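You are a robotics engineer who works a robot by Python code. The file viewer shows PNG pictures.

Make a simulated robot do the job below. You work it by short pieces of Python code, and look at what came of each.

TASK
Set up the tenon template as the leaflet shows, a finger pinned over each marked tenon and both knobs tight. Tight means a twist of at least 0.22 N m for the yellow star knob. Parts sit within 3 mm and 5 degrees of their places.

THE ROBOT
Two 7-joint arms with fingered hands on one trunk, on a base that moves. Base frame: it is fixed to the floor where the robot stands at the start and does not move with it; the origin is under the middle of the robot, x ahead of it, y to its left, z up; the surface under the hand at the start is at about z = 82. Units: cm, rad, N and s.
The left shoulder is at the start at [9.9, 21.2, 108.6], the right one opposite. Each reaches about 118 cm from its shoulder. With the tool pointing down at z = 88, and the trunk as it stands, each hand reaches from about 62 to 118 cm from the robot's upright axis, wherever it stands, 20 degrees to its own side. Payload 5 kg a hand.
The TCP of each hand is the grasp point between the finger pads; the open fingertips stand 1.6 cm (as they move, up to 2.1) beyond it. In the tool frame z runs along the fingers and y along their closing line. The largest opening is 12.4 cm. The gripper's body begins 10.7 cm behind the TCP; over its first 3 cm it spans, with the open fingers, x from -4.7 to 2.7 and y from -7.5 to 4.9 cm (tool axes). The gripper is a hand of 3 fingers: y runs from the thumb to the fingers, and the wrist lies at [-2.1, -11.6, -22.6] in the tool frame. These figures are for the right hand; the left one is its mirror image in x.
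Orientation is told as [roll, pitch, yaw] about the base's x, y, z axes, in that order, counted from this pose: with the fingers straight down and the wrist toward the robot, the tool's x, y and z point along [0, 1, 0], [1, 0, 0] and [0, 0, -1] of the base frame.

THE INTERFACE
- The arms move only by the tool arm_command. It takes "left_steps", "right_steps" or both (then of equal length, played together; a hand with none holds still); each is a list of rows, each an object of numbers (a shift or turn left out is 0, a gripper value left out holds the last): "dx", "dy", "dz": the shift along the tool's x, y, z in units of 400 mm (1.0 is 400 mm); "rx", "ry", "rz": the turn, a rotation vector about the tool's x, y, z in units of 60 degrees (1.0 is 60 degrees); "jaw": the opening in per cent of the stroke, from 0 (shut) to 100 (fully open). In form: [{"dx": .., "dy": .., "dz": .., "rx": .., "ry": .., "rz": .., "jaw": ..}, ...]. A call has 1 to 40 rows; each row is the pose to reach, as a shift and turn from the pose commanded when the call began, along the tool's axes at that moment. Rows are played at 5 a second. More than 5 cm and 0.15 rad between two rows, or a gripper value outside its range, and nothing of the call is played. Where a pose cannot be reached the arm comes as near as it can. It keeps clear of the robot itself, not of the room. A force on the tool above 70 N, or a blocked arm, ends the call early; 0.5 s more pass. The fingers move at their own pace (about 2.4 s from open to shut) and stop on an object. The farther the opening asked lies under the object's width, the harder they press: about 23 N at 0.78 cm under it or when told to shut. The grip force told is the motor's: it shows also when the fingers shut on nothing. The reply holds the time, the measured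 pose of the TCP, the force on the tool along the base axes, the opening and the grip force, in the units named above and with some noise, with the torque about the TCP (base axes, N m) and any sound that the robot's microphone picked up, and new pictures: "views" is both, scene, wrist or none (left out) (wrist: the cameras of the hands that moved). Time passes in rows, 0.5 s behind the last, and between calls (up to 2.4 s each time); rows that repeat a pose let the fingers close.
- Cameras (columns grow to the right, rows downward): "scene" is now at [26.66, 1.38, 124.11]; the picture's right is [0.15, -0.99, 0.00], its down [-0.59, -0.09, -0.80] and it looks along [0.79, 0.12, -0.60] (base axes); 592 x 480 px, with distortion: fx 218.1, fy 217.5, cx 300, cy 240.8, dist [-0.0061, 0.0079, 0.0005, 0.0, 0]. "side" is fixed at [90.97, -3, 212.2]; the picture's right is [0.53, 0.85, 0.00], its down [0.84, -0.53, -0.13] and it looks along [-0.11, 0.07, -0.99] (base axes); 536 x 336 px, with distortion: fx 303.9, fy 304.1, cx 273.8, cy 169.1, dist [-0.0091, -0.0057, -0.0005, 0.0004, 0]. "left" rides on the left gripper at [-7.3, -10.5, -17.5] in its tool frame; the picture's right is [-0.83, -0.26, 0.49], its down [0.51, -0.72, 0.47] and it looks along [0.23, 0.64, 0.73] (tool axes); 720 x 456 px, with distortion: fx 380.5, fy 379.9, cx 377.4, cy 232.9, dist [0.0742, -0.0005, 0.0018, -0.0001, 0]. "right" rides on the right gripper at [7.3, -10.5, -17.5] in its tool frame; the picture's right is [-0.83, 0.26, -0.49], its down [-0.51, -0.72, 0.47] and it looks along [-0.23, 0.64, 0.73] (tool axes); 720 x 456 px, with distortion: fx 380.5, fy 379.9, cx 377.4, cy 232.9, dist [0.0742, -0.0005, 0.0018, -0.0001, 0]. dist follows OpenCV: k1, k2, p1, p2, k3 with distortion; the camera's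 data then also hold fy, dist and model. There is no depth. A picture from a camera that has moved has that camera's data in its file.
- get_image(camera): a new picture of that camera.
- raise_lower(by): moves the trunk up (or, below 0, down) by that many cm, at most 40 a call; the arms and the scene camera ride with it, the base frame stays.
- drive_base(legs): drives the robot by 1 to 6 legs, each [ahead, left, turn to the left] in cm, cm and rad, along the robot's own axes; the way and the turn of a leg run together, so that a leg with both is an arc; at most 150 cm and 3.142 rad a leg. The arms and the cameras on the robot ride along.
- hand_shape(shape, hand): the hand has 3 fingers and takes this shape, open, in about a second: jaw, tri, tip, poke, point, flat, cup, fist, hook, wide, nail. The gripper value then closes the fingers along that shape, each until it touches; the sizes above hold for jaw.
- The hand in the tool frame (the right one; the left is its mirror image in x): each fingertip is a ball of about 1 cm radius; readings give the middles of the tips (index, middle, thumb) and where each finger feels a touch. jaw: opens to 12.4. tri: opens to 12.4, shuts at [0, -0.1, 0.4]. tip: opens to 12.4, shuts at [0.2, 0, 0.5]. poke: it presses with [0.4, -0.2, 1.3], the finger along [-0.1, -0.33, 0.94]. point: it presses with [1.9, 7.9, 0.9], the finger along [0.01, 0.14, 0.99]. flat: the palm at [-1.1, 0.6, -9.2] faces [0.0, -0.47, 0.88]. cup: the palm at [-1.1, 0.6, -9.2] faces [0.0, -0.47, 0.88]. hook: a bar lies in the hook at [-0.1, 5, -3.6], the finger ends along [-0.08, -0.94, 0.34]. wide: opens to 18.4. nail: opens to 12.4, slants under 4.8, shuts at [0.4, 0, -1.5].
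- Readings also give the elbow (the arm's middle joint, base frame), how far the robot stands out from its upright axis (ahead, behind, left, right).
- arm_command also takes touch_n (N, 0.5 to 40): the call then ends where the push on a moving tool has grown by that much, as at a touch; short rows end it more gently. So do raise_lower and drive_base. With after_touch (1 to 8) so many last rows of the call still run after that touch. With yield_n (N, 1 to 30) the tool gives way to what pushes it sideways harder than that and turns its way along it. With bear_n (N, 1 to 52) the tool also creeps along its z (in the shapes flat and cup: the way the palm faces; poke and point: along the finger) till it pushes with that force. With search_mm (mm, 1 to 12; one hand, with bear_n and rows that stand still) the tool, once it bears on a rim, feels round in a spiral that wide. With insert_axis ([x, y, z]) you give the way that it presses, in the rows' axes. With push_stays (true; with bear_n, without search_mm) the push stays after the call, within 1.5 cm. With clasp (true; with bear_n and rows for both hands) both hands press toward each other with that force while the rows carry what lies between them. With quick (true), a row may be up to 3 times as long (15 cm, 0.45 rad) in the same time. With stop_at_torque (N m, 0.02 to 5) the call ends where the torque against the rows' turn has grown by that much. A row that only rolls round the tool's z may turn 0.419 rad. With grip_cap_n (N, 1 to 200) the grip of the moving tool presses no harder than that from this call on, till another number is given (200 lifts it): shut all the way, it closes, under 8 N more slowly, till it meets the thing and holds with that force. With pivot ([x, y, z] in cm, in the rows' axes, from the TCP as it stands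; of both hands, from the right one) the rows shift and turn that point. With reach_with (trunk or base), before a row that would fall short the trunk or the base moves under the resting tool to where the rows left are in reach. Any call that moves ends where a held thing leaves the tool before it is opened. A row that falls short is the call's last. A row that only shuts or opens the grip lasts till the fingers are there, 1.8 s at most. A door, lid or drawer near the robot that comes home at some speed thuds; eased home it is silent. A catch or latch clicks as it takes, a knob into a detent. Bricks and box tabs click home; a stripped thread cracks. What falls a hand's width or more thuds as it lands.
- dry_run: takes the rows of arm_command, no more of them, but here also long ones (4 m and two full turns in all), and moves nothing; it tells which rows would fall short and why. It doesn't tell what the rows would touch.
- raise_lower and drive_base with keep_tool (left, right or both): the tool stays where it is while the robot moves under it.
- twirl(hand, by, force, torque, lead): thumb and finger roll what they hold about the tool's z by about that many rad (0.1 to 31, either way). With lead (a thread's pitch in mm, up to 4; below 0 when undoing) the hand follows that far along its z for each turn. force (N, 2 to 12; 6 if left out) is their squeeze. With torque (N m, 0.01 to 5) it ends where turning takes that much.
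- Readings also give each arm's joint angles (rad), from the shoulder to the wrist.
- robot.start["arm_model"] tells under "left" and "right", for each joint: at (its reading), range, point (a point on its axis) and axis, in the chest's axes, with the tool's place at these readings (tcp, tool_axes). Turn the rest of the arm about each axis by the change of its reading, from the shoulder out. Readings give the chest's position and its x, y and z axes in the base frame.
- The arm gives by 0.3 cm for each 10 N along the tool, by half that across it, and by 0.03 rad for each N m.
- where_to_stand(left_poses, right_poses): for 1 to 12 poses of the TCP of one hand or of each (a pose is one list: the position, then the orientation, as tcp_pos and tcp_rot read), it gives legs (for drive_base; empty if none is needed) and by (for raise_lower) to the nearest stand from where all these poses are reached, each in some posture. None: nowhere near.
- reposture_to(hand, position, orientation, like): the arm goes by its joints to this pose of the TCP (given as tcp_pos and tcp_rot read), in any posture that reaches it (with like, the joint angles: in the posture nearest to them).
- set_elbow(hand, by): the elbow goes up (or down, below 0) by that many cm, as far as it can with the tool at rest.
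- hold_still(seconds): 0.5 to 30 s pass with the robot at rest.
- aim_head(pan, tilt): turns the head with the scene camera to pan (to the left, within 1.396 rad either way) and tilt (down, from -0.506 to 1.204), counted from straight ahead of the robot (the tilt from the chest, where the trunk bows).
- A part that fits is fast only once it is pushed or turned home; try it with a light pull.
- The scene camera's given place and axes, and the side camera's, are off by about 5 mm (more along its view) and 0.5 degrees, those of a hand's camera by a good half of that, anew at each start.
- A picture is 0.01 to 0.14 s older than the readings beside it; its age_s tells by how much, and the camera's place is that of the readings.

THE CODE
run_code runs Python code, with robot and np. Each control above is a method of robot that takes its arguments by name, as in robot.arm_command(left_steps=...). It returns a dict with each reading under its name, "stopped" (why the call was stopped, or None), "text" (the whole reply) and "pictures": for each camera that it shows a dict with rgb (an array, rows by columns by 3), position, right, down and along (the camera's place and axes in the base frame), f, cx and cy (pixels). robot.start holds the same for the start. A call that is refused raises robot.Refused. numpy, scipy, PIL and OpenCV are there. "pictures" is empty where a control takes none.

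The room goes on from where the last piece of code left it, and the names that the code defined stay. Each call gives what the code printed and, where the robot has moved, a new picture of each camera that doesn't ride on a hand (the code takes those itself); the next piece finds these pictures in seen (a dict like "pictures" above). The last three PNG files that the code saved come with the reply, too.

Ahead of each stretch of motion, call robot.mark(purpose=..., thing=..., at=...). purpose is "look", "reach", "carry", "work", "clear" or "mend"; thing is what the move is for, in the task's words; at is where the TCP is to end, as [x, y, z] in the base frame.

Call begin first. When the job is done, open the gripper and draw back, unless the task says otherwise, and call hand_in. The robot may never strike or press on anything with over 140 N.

Request:
begin()

```text
The code runs in /workdir/runs/start0.
clock: 0.0
left_tcp_pos: [66.41, 19.01, 109.6]
left_tcp_rot: [0.0, 0.0, 0.0]
left_contact_force: [0.3, 0.9, 0.4]
left_ft_torque: [0.01, 0.0, 0.0]
left_finger_gap: 12.38
left_grip_force: 0.1
left_shape: jaw
left_fingertips: [[-0.91, 7.09, 0.43], [1.65, 7.15, 0.52], [0.0, -7.26, 0.22]]
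left_joint angles: [1.97, 0.777, -0.681, 2.133, 1.136, -2.011, 0.983]
left_elbow: [45.16, 53.07, 102.71]
right_tcp_pos: [72.35, -37.67, 118.45]
right_tcp_rot: [0.0, 0.001, 0.0]
right_contact_force: [-0.1, -0.5, -0.3]
right_ft_torque: [0.04, -0.01, -0.03]
right_finger_gap: 12.4
right_grip_force: 0.0
right_shape: jaw
right_fingertips: [[0.86, 7.19, 0.31], [-1.59, 7.19, 0.52], [0.07, -7.19, 0.21]]
right_joint angles: [0.318, 2.171, 0.627, 1.792, 1.833, -1.107, 0.6]
right_elbow: [21.53, -59.13, 134.93]
trunk travel left (down, up): [-27.5, 28.8]
robot x, y, heading: [-0.02, -0.08, 0.0]
stands out: [81.9, 29.7, 62.4, 69.0]
chest position: [8.32, 0.01, 109.79]
chest axes: [[0.8074, 0.0, -0.59], [0.0, 1.0, 0.0], [0.59, 0.0, 0.8074]]
head pan, tilt: [0.154, 0.644]
at 0 s; pictures: scene, side
```

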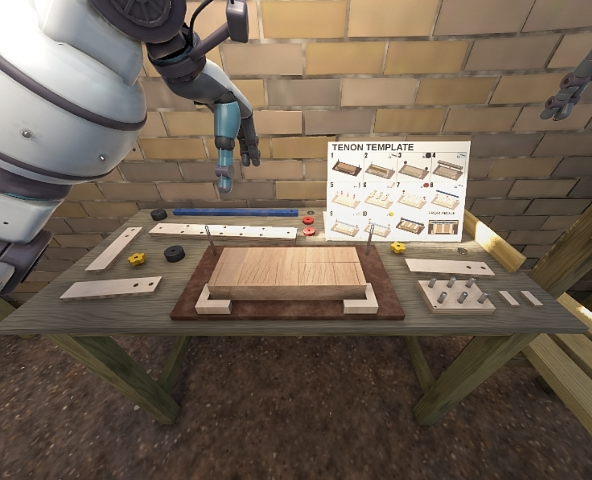

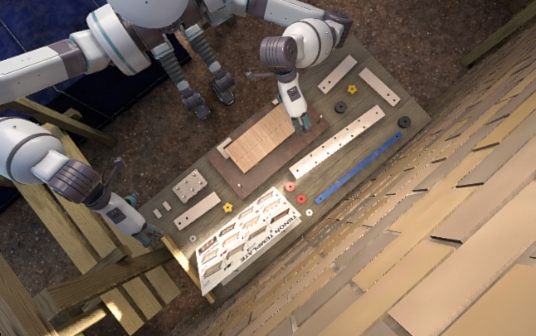

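```python
import numpy as np, cv2
from PIL import Image
print(robot.start.keys())
print(robot.start['arm_model'])
P={}
for c in ['scene','side','left','right']:
    r=robot.get_image(camera=c)
    P[c]=r['pictures'][c]
    print(c,{k:v for k,v in P[c].items() if k!='rgb'})
def save(rgb,name,box=None,s=1):
    im=Image.fromarray(np.asarray(rgb).astype(np.uint8))
    if box: im=im.crop(box)
    if s!=1: im=im.resize((int(im.width*s),int(im.height*s)),Image.BICUBIC)
    im.save(name)
save(P['scene']['rgb'],'a.png',(320,135,480,250),7)
save(P['left']['rgb'],'b.png',None,1.5)
save(P['right']['rgb'],'c.png',None,1.5)
```

```text
dict_keys(['stopped', 'text', 'clock', 'left_tcp_pos', 'left_tcp_rot', 'left_contact_force', 'left_ft_torque', 'left_finger_gap', 'left_grip_force', 'left_shape', 'left_fingertips', 'left_joint angles', 'left_elbow', 'right_tcp_pos', 'right_tcp_rot', 'right_contact_force', 'right_ft_torque', 'right_finger_gap', 'right_grip_force', 'right_shape', 'right_fingertips', 'right_joint angles', 'right_elbow', 'trunk travel left (down, up)', 'robot x, y, heading', 'stands out', 'chest position', 'chest axes', 'head pan, tilt', 'pictures', 'arm_model'])
{'left': {'at': [1.96995, 0.77615, -0.6812, 2.13209, 1.13621, -2.0101, 0.98332], 'range': [[-1.15192, 2.96706], [-0.40143, 2.56563], [-2.56563, 2.56563], [0.03491, 2.51327], [-2.86234, 2.86234], [-2.00713, 2.00713], [-3.00197, 3.00197]], 'point': [[2.0, 12.79, 0.0], [2.0, 21.17, 0.0], [11.44, 31.23, 3.98], [33.83, 53.07, 16.46], [32.33, 43.7, 27.52], [24.48, 21.07, 45.64], [29.74, 21.07, 44.05]], 'axis': [[0.0, -1.0, 0.0], [-0.3887, 0.0, 0.9214], [-0.6575, -0.7005, -0.2774], [0.7461, -0.5544, -0.3687], [0.2616, 0.7533, -0.6034], [-0.2411, -0.5543, -0.7966], [-0.9571, -0.0001, 0.2897]], 'slides': [False, False, False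, False, False, False, False], 'tcp': [47.13, 18.94, 34.27], 'tool_axes': [[-0.0001, 1.0, 0.0], [0.8074, 0.0001, 0.59], [0.59, 0.0, -0.8074]]}, 'right': {'at': [0.31782, 2.17119, 0.62622, 1.7928, 1.8326, -1.10636, 0.59987], 'range': [[-1.15192, 2.96706], [-0.40143, 2.56563], [-2.56563, 2.56563], [0.03491, 2.51327], [-2.86234, 2.86234], [-2.00713, 2.00713], [-3.00197, 3.00197]], 'point': [[2.0, -12.8, 0.0], [2.0, -21.17, 0.0], [-0.54, -33.02, 7.7], [-4.23, -59.46, 28.23], [4.72, -54.95, 38.83], [24.0, -39.8, 56.16], [29.27, -39.8, 54.57]], 'axis': [[0.0, -1.0, 0.0], [-0.9499, 0.0, -0.3126], [-0.1766, -0.8251, 0.5367], [-0.7657, 0.4578, 0.4518], [0.6422, 0.5047, 0.577], [0.1633, -0.8255, 0.5403], [0.9573, 0.0, -0.2892]], 'slides': [False, False, False, False, False, False, False], 'tcp': [46.66, -37.66, 44.79], 'tool_axes': [[0.0, 1.0, 0.0001], [0.8071, 0.0, 0.5905], [0.5905, 0.0001, -0.8071]]}}
scene {'position': array([ 26.66,   1.38, 124.11]), 'right': array([ 0.153 , -0.9882,  0.    ]), 'down': array([-0.5932, -0.0919, -0.7998]), 'along': array([ 0.7904,  0.1224, -0.6003]), 'f': 218.1, 'cx': 300.0, 'cy': 240.8, 'fy': 217.5, 'dist': array([-0.0061,  0.0079,  0.0005,  0.    ,  0.    ]), 'model': 'radial', 'age_s': 0.033}
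side {'position': array([ 90.97,  -3.  , 212.2 ]), 'right': array([0.5323, 0.8465, 0.    ]), 'down': array([ 0.8399, -0.5281, -0.1253]), 'along': array([-0.106 ,  0.0667, -0.9921]), 'f': 303.9, 'cx': 273.8, 'cy': 169.1, 'fy': 304.1, 'dist': array([-0.0091, -0.0057, -0.0005,  0.0004,  0.    ]), 'model': 'radial', 'age_s': 0.044}
left {'position': array([ 56.09,  11.53, 127.29]), 'right': array([-0.2624, -0.8301, -0.4921]), 'down': array([-0.7217,  0.5073, -0.4709]), 'along': array([ 0.6405,  0.2316, -0.7322]), 'f': 380.5, 'cx': 377.4, 'cy': 232.9, 'fy': 379.9, 'dist': array([ 0.0742, -0.0005,  0.0018, -0.0001,  0.    ]), 'model': 'radial', 'age_s': 0.021}
right {'position': array([ 61.97, -30.24, 136.1 ]), 'right': array([ 0.2622, -0.8303,  0.4919]), 'down': array([-0.7215, -0.5072, -0.4714]), 'along': array([ 0.6408, -0.2313, -0.732 ]), 'f': 380.5, 'cx': 377.4, 'cy': 232.9, 'fy': 379.9, 'dist': array([ 0.0742, -0.0005,  0.0018, -0.0001,  0.    ]), 'model': 'radial', 'age_s': 0.036}
at 0 s; pictures: a.png, b.png, c.png
```

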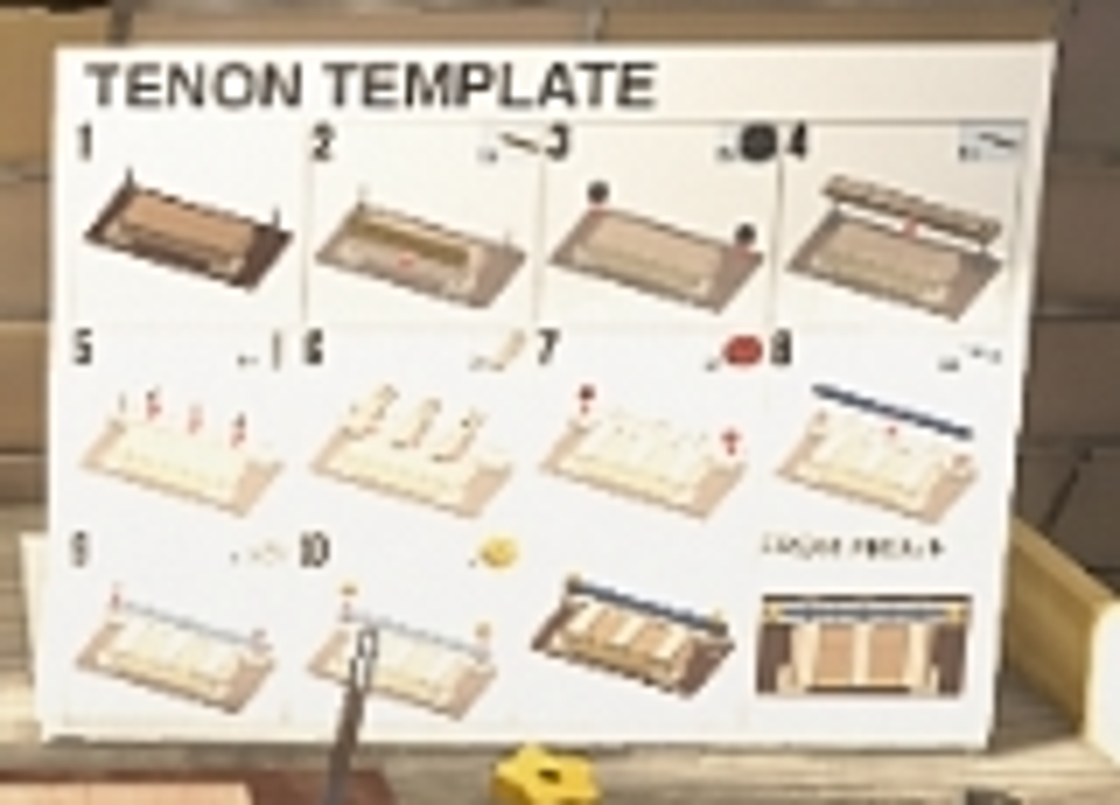

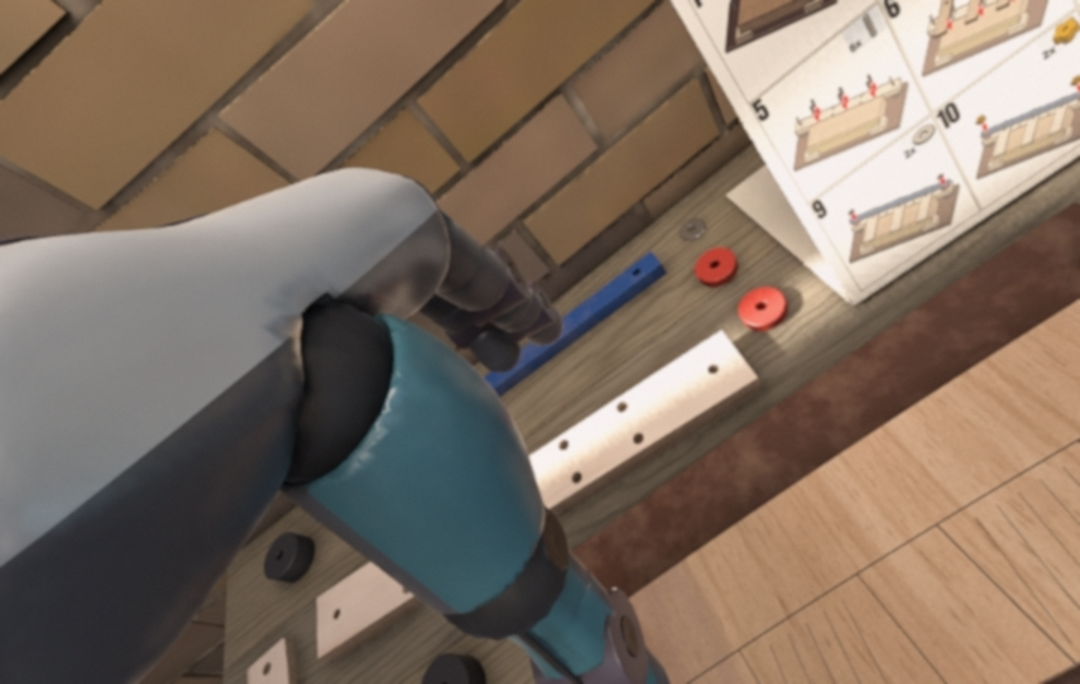

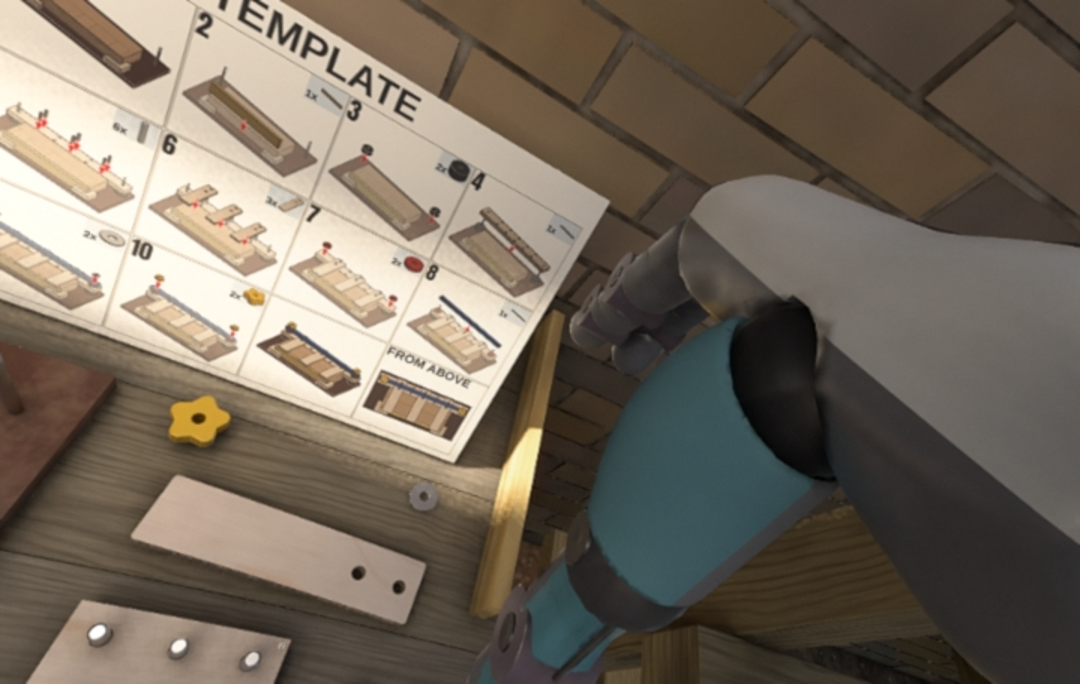

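```python
def grab(c,n=6):
    acc=None
    for i in range(n):
        p=robot.get_image(camera=c)['pictures'][c]
        a=np.asarray(p['rgb']).astype(float)
        acc=a if acc is None else acc+a
    p=dict(p); p['rgb']=acc/n
    return p
def Kd(p):
    K=np.array([[p['f'],0,p['cx']],[0,p.get('fy',p['f']),p['cy']],[0,0,1.]])
    return K,np.array(p['dist'],float)
def Rc(p):
    R=np.array([p['right'],p['down'],p['along']],float)
    u,s,vt=np.linalg.svd(R); return u@vt
def proj(p,X):
    X=np.asarray(X,float); sh=X.shape[:-1]
    K,d=Kd(p); R=Rc(p)
    Y=(X.reshape(-1,3)-np.array(p['position']))@R.T
    x=Y[:,0]/Y[:,2]; y=Y[:,1]/Y[:,2]
    r2=x*x+y*y
    k1,k2,p1,p2,k3=d
    f=1+k1*r2+k2*r2*r2+k3*r2**3
    xd=x*f+2*p1*x*y+p2*(r2+2*x*x); yd=y*f+p1*(r2+2*y*y)+2*p2*x*y
    uv=np.stack([K[0,0]*xd+K[0,2],K[1,1]*yd+K[1,2]],-1)
    uv[Y[:,2]<=0]=-1e4
    return uv.reshape(sh+(2,))
def ray(p,u,v):
    K,d=Kd(p)
    q=cv2.undistortPointsIter(np.array([[[u,v]]],float),K,d,None,None,(cv2.TERM_CRITERIA_COUNT,50,0))[0,0]
    r=Rc(p).T@np.array([q[0],q[1],1.]); return r/np.linalg.norm(r)
def onz(p,u,v,z):
    r=ray(p,u,v); o=np.array(p['position'],float)
    return o+r*(z-o[2])/r[2]
def tri(obs):
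    A=np.zeros((3,3)); b=np.zeros(3)
    for p,u,v in obs:
        r=ray(p,u,v); M=np.eye(3)-np.outer(r,r); A+=M; b+=M@np.array(p['position'])
    X=np.linalg.solve(A,b)
    return X,[np.round(proj(p,X)-[u,v],1) for p,u,v in obs]
def ortho(p,x0,x1,y0,y1,z,s,name=None,grid=5,gain=1):
    # picture: up=+x, right=-y
    xs=x1-(np.arange(int((x1-x0)*s))+.5)/s; ys=y1-(np.arange(int((y1-y0)*s))+.5)/s
    X,Y=np.meshgrid(xs,ys,indexing='ij')
    uv=proj(p,np.stack([X,Y,np.full_like(X,z)],-1)).astype(np.float32)
    im=cv2.remap(np.asarray(p['rgb']).astype(np.float32),uv[...,0],uv[...,1],cv2.INTER_CUBIC)
    im=np.clip(im*gain,0,255).astype(np.uint8).copy()
    if grid:
        for gx in np.arange(np.ceil(x0/grid)*grid,x1,grid):
            r=int(round((x1-gx)*s)); cv2.line(im,(0,r),(10,r),(0,255,0),1); cv2.putText(im,'%g'%gx,(12,r+4),0,0.4,(0,255,0),1)
            for gy in np.arange(np.ceil(y0/grid)*grid,y1,grid):
                c=int(round((y1-gy)*s)); cv2.circle(im,(c,r),1,(0,255,0),-1)
        for gy in np.arange(np.ceil(y0/grid)*grid,y1,grid):
            c=int(round((y1-gy)*s)); cv2.line(im,(c,0),(c,10),(0,255,0),1); cv2.putText(im,'%g'%gy,(c-10,22),0,0.4,(0,255,0),1)
    if name: Image.fromarray(im).save(name)
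    return im
def save(rgb,name,box=None,s=1,gain=1):
    im=Image.fromarray(np.clip(np.asarray(rgb)*gain,0,255).astype(np.uint8))
    if box: im=im.crop(box)
    if s!=1: im=im.resize((int(im.width*s),int(im.height*s)),Image.BICUBIC)
    im.save(name)
for c in ['scene','side','left','right']: P[c]=grab(c,8)
P0=dict(P)
save(P['right']['rgb'],'a.png',(0,0,420,320),3.5)
save(P['scene']['rgb'],'b.png',(40,190,320,330),5)
save(P['scene']['rgb'],'c.png',(280,190,560,330),5)
```

```text
at 0 s; pictures: a.png, b.png, c.png
```

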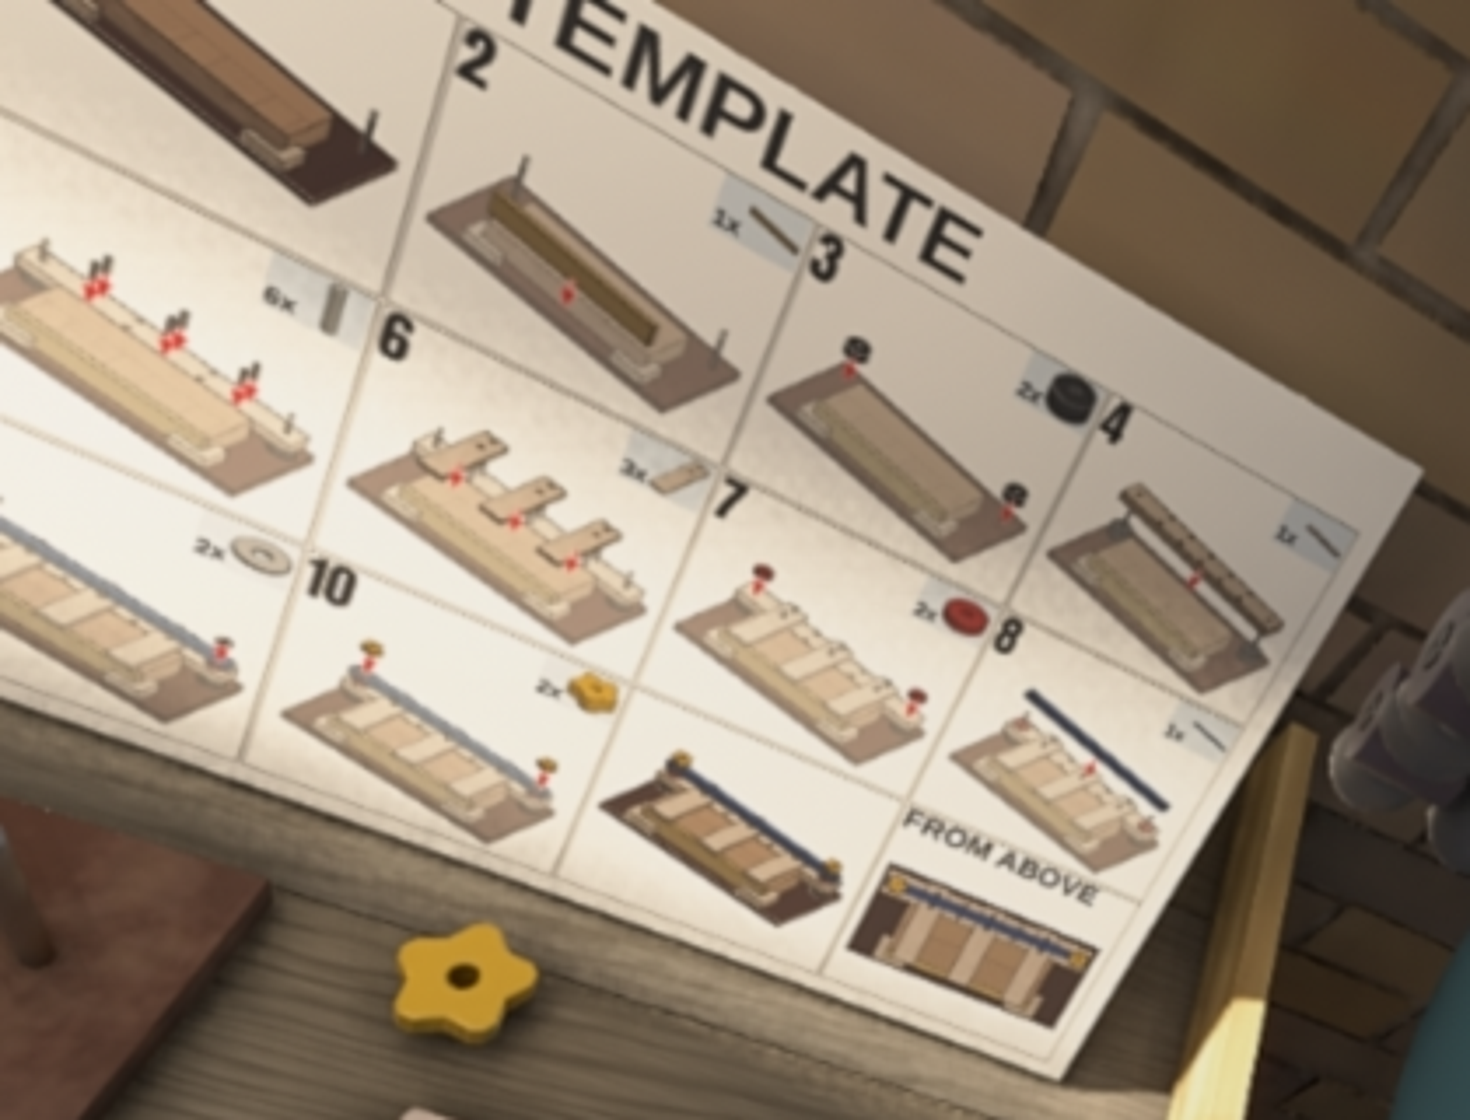

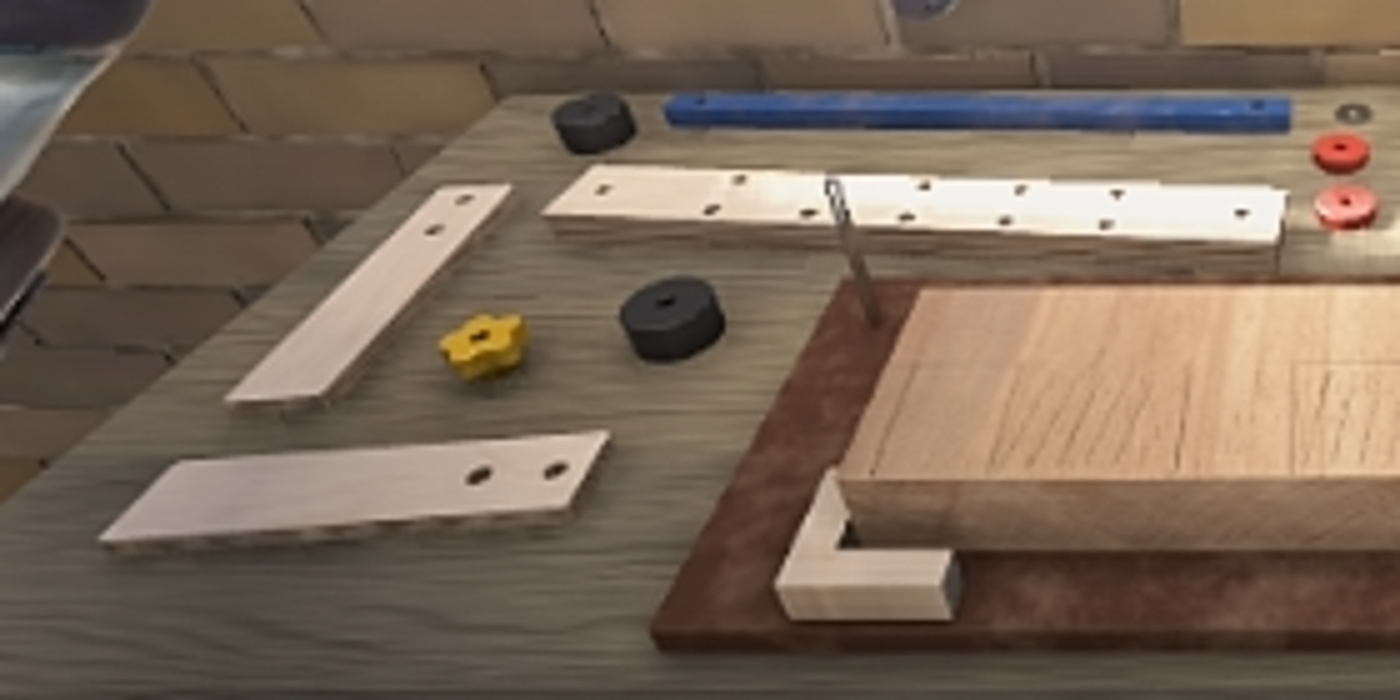

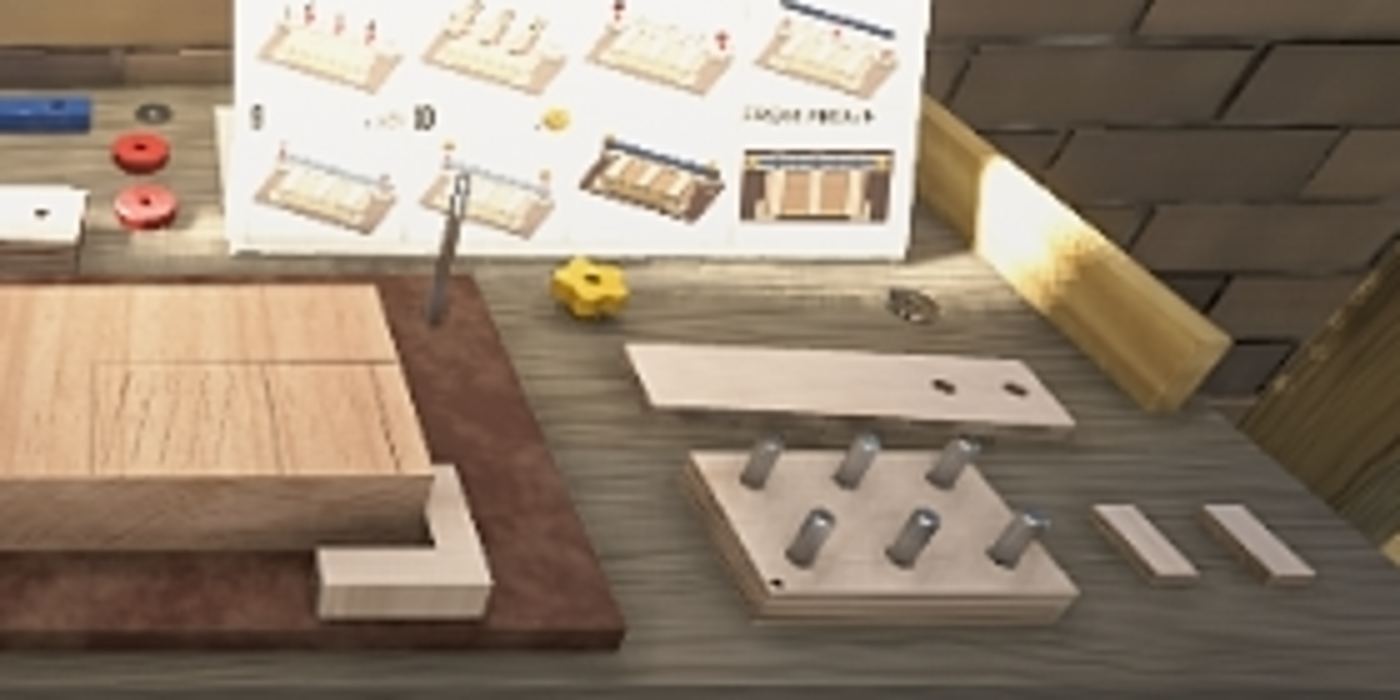

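```python
ortho(P['scene'],48,112,-62,62,82,12,'a.png')
ortho(P['side'],48,112,-62,62,82,12,'b.png')
save(P['side']['rgb'],'c.png',(120,30,440,310),4.5)
```

```text
at 0 s; pictures: a.png, b.png, c.png
```

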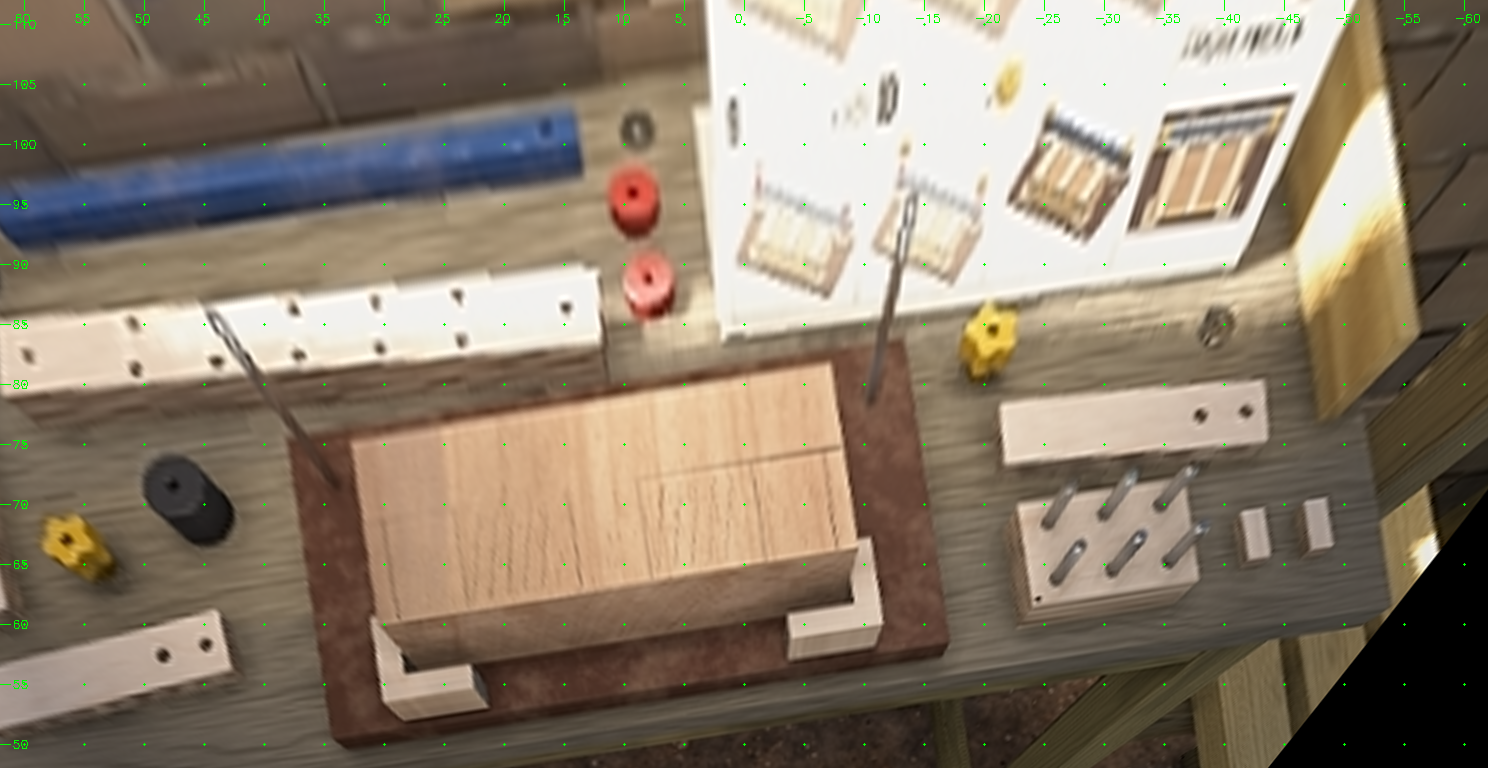

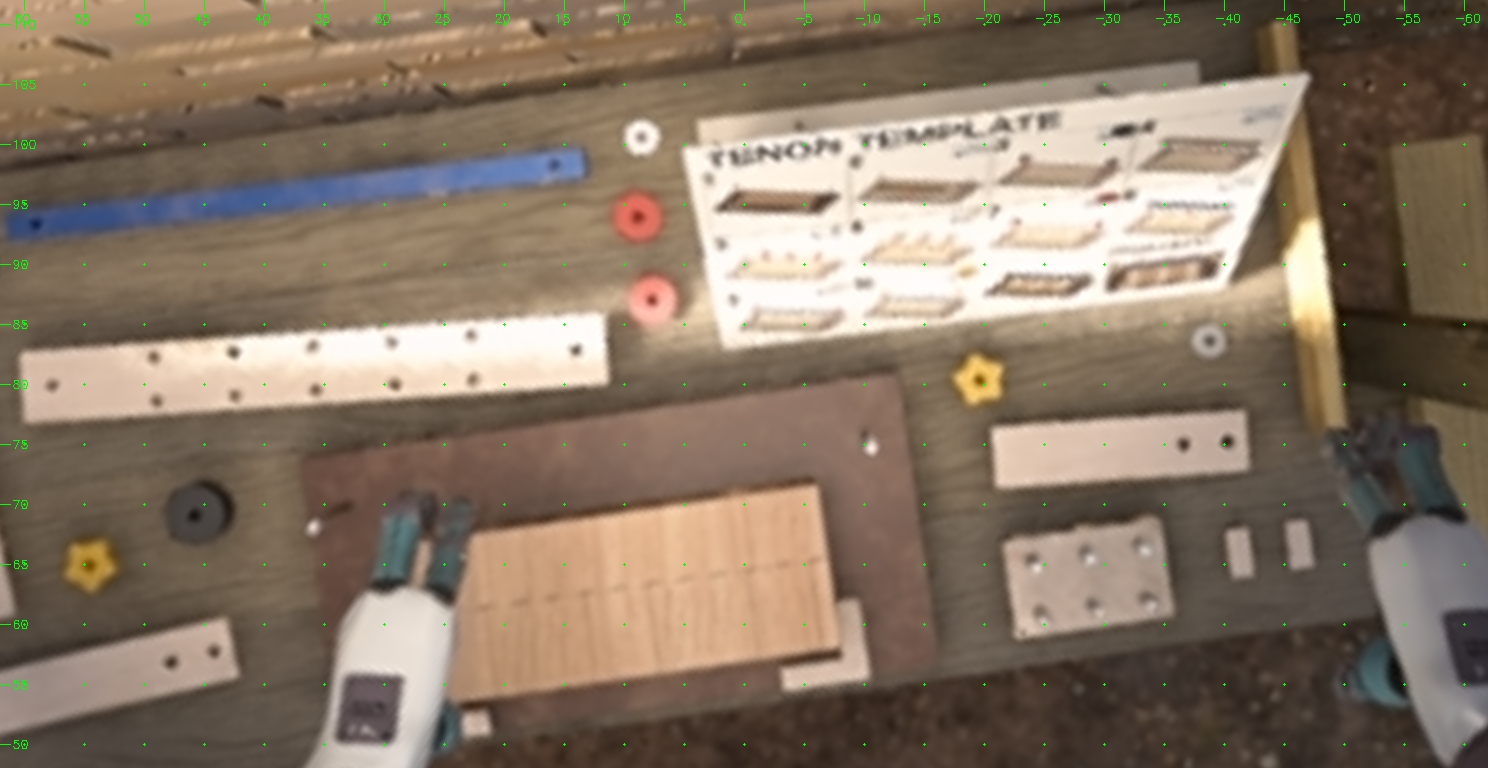

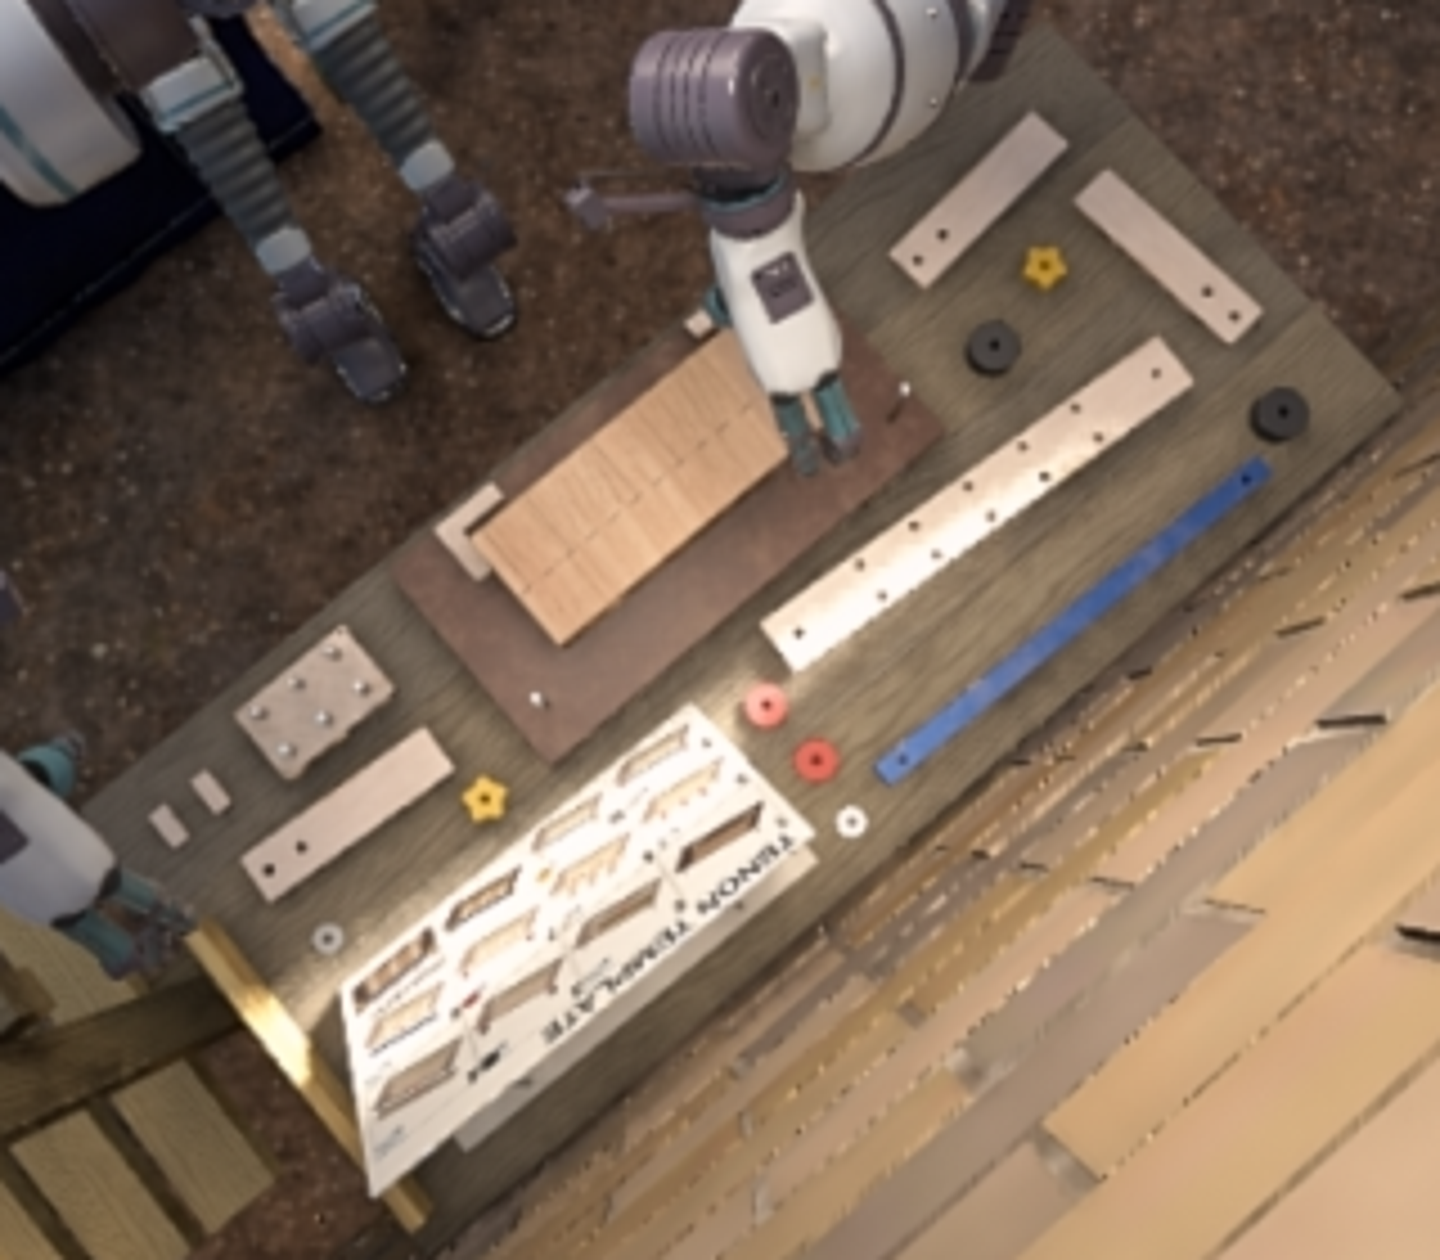

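```python
def zoom(p,box,s,name=None,gain=1,step=10,pts=None,gam=1):
    rgb=p['rgb'] if isinstance(p,dict) else p
    x0,y0,x1,y1=[int(b) for b in box]
    W=int((x1-x0)*s);H=int((y1-y0)*s)
    U,V=np.meshgrid(x0+np.arange(W)/s,y0+np.arange(H)/s)
    im=cv2.remap(np.asarray(rgb).astype(np.float32),U.astype(np.float32),V.astype(np.float32),cv2.INTER_CUBIC)
    im=255*(np.clip(im*gain,0,255)/255)**gam
    im=im.astype(np.uint8).copy()
    if step:
        for u in range(int(np.ceil(x0/step)*step),x1,step):
            c=int((u-x0)*s); cv2.line(im,(c,0),(c,8),(0,255,0),1); cv2.putText(im,str(u),(c-12,20),0,0.4,(0,255,0),1)
            for v in range(int(np.ceil(y0/step)*step),y1,step):
                cv2.circle(im,(c,int((v-y0)*s)),1,(0,255,0),-1)
        for v in range(int(np.ceil(y0/step)*step),y1,step):
            r=int((v-y0)*s); cv2.line(im,(0,r),(8,r),(0,255,0),1); cv2.putText(im,str(v),(10,r+4),0,0.4,(0,255,0),1)
    if pts is not None:
        for u,v in np.asarray(pts).reshape(-1,2):
            if abs(u)<5000: cv2.circle(im,(int(round((u-x0)*s)),int(round((v-y0)*s))),2,(255,0,255),-1)
    if name: Image.fromarray(im).save(name)
    return im
def blob(p,u,v,r=3,dark=True,ch=None):
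    rgb=np.asarray(p['rgb'],float); g=rgb.mean(2) if ch is None else rgb[...,ch]
    for it in range(3):
        u0,v0=int(round(u)),int(round(v))
        R=int(np.ceil(r))+1
        U,V=np.meshgrid(np.arange(u0-R,u0+R+1),np.arange(v0-R,v0+R+1))
        w=g[V,U]; m=np.hypot(U-u,V-v)<=r
        if not dark: w=-w
        th=(np.percentile(w[m],80)*0.7+w[m].min()*0.3)
        a=np.clip(th-w,0,None)*m
        u=(a*U).sum()/a.sum(); v=(a*V).sum()/a.sum()
    return u,v
zoom(P['scene'],(160,195,420,330),6,'a.png')
zoom(P['side'],(150,110,350,250),8,'b.png')
zoom(P['left'],(360,100,720,456),3.5,'c.png',step=20)
```

```text
at 0 s; pictures: a.png, b.png, c.png
```

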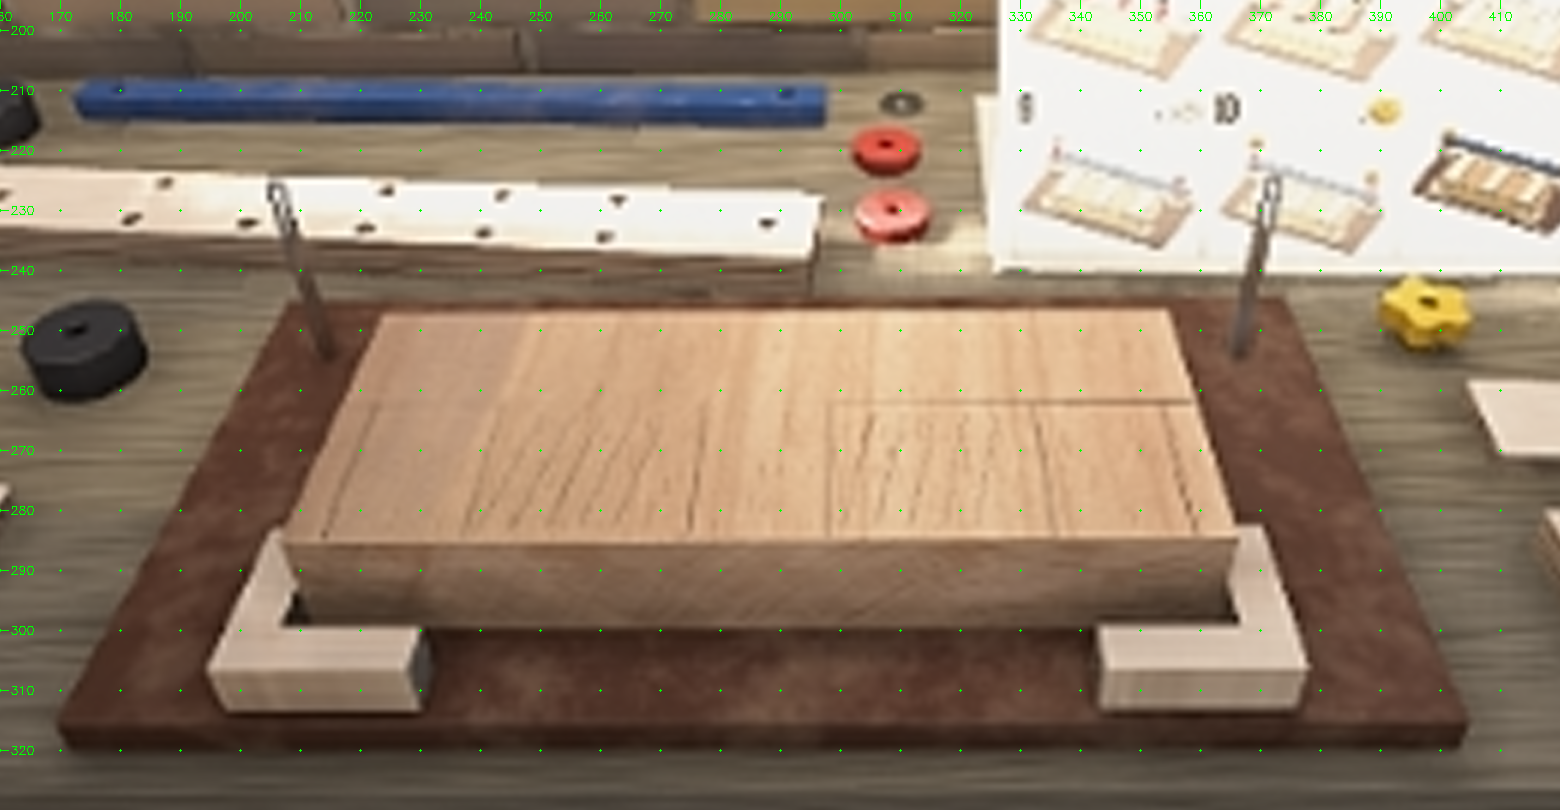

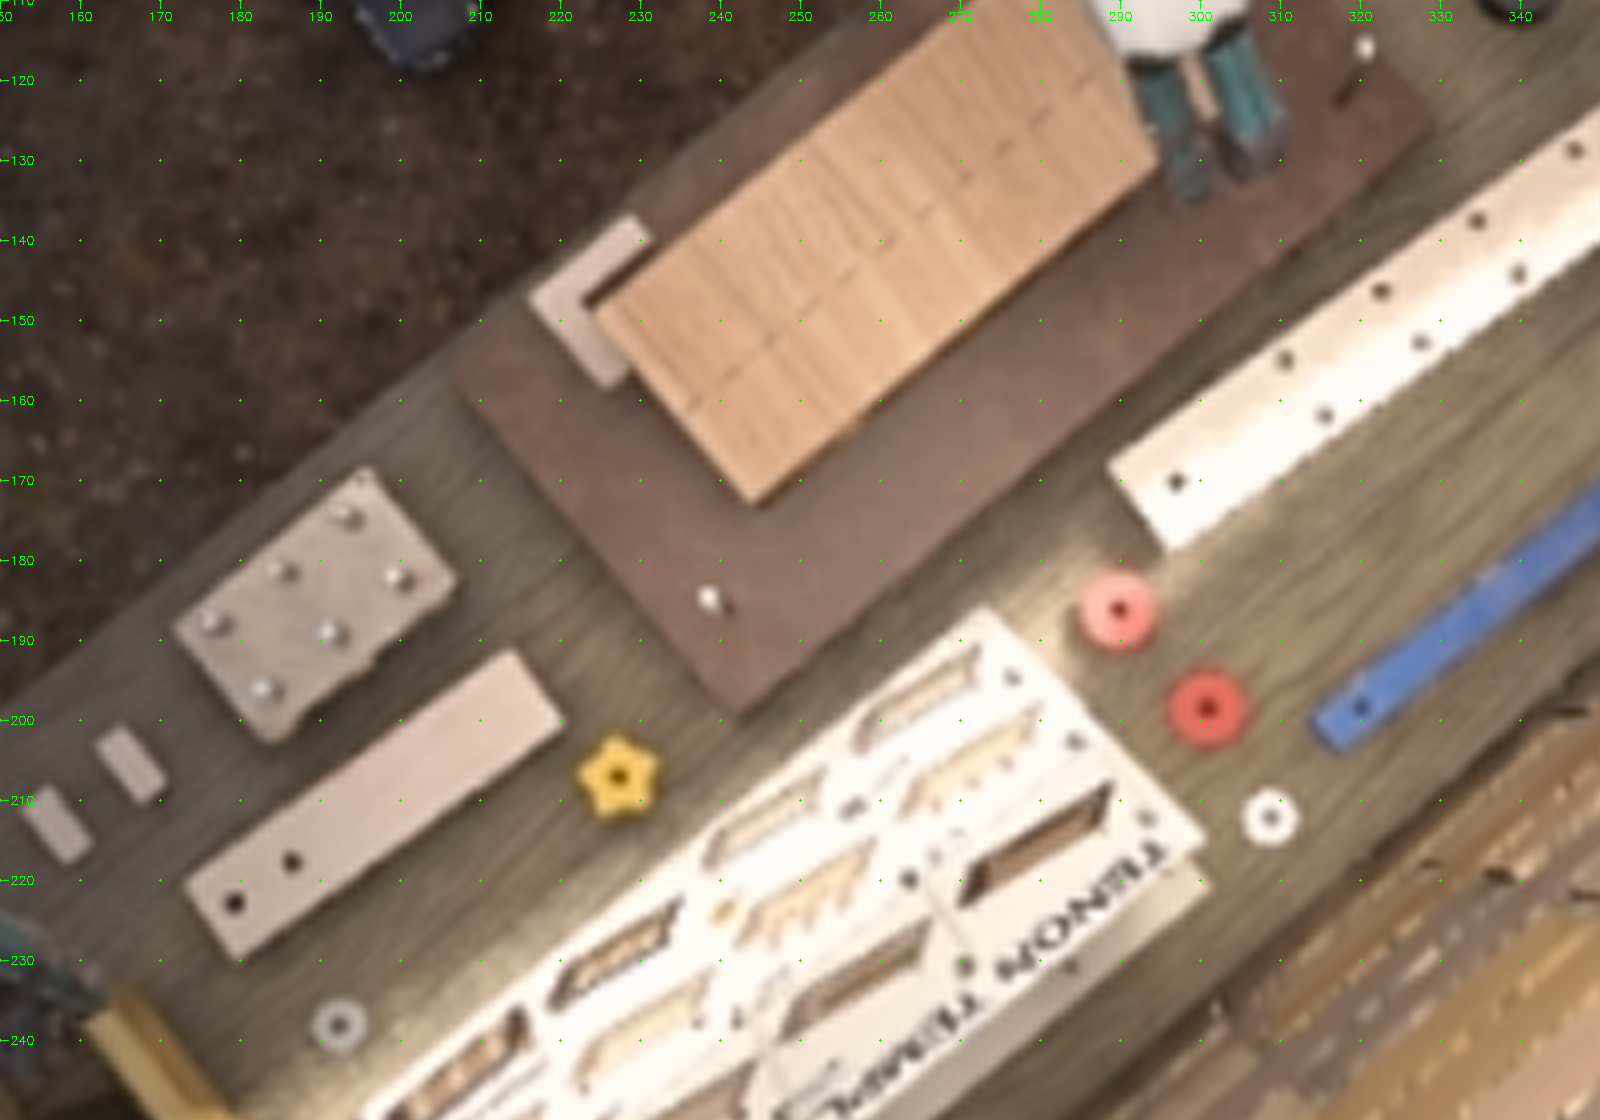

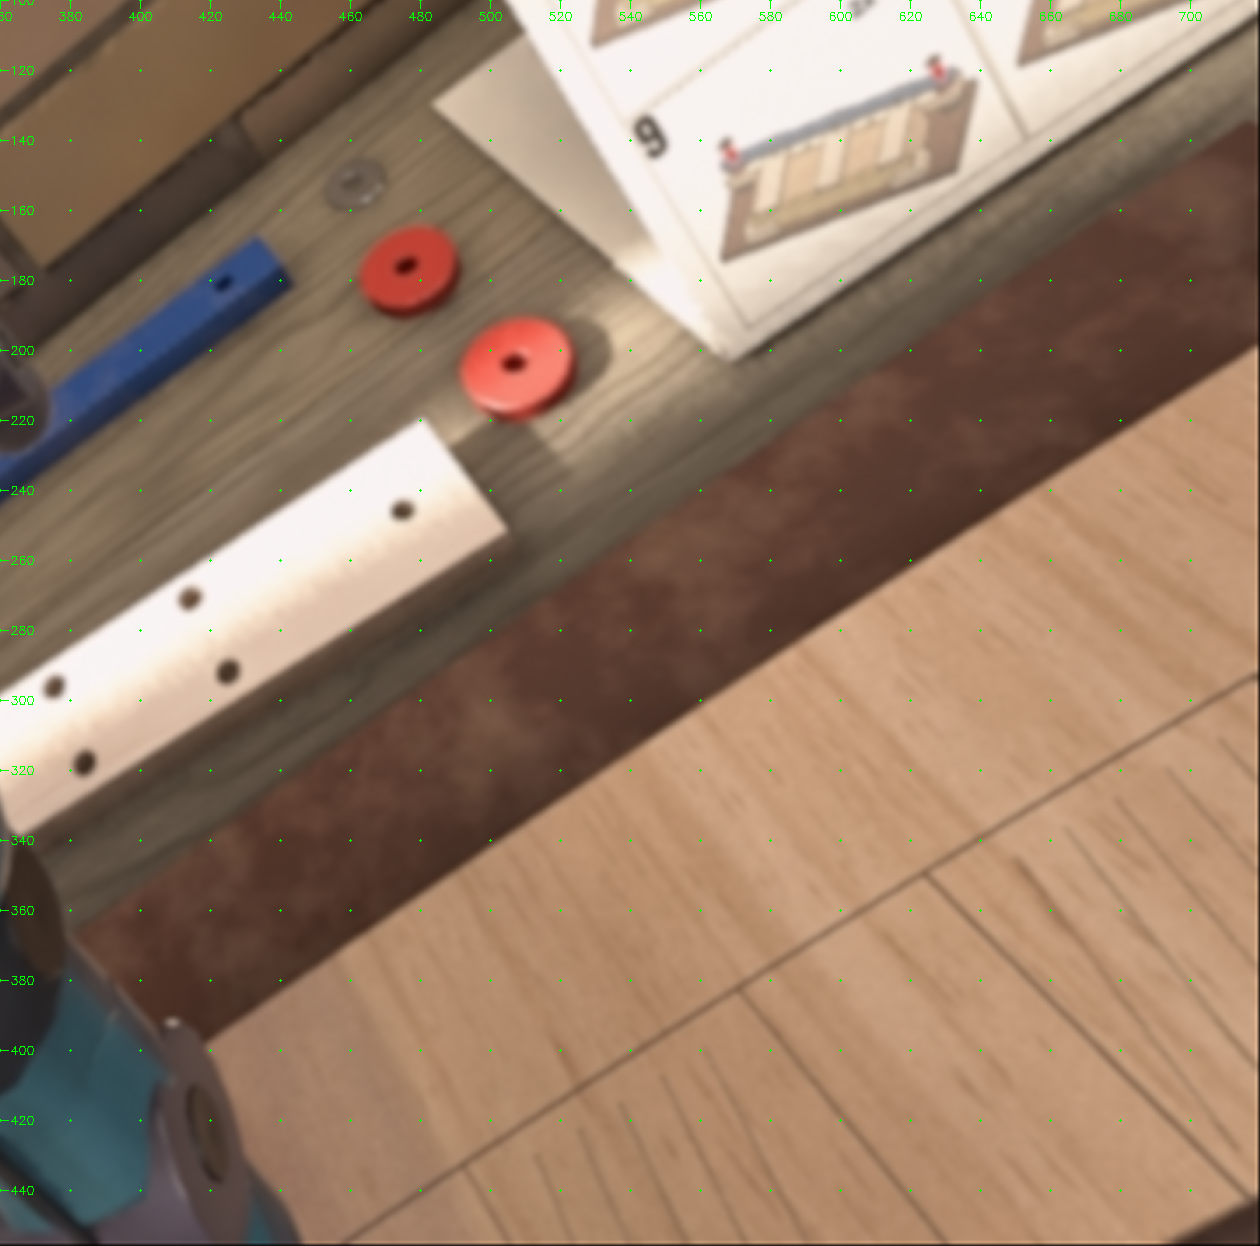

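```python
zoom(P['scene'],(50,195,200,310),9,'a.png')
zoom(P['side'],(300,45,430,165),10,'b.png')
zoom(P['right'],(0,200,400,456),4,'c.png',step=20,gain=1.3)
```

```text
at 0 s; pictures: a.png, b.png, c.png
```

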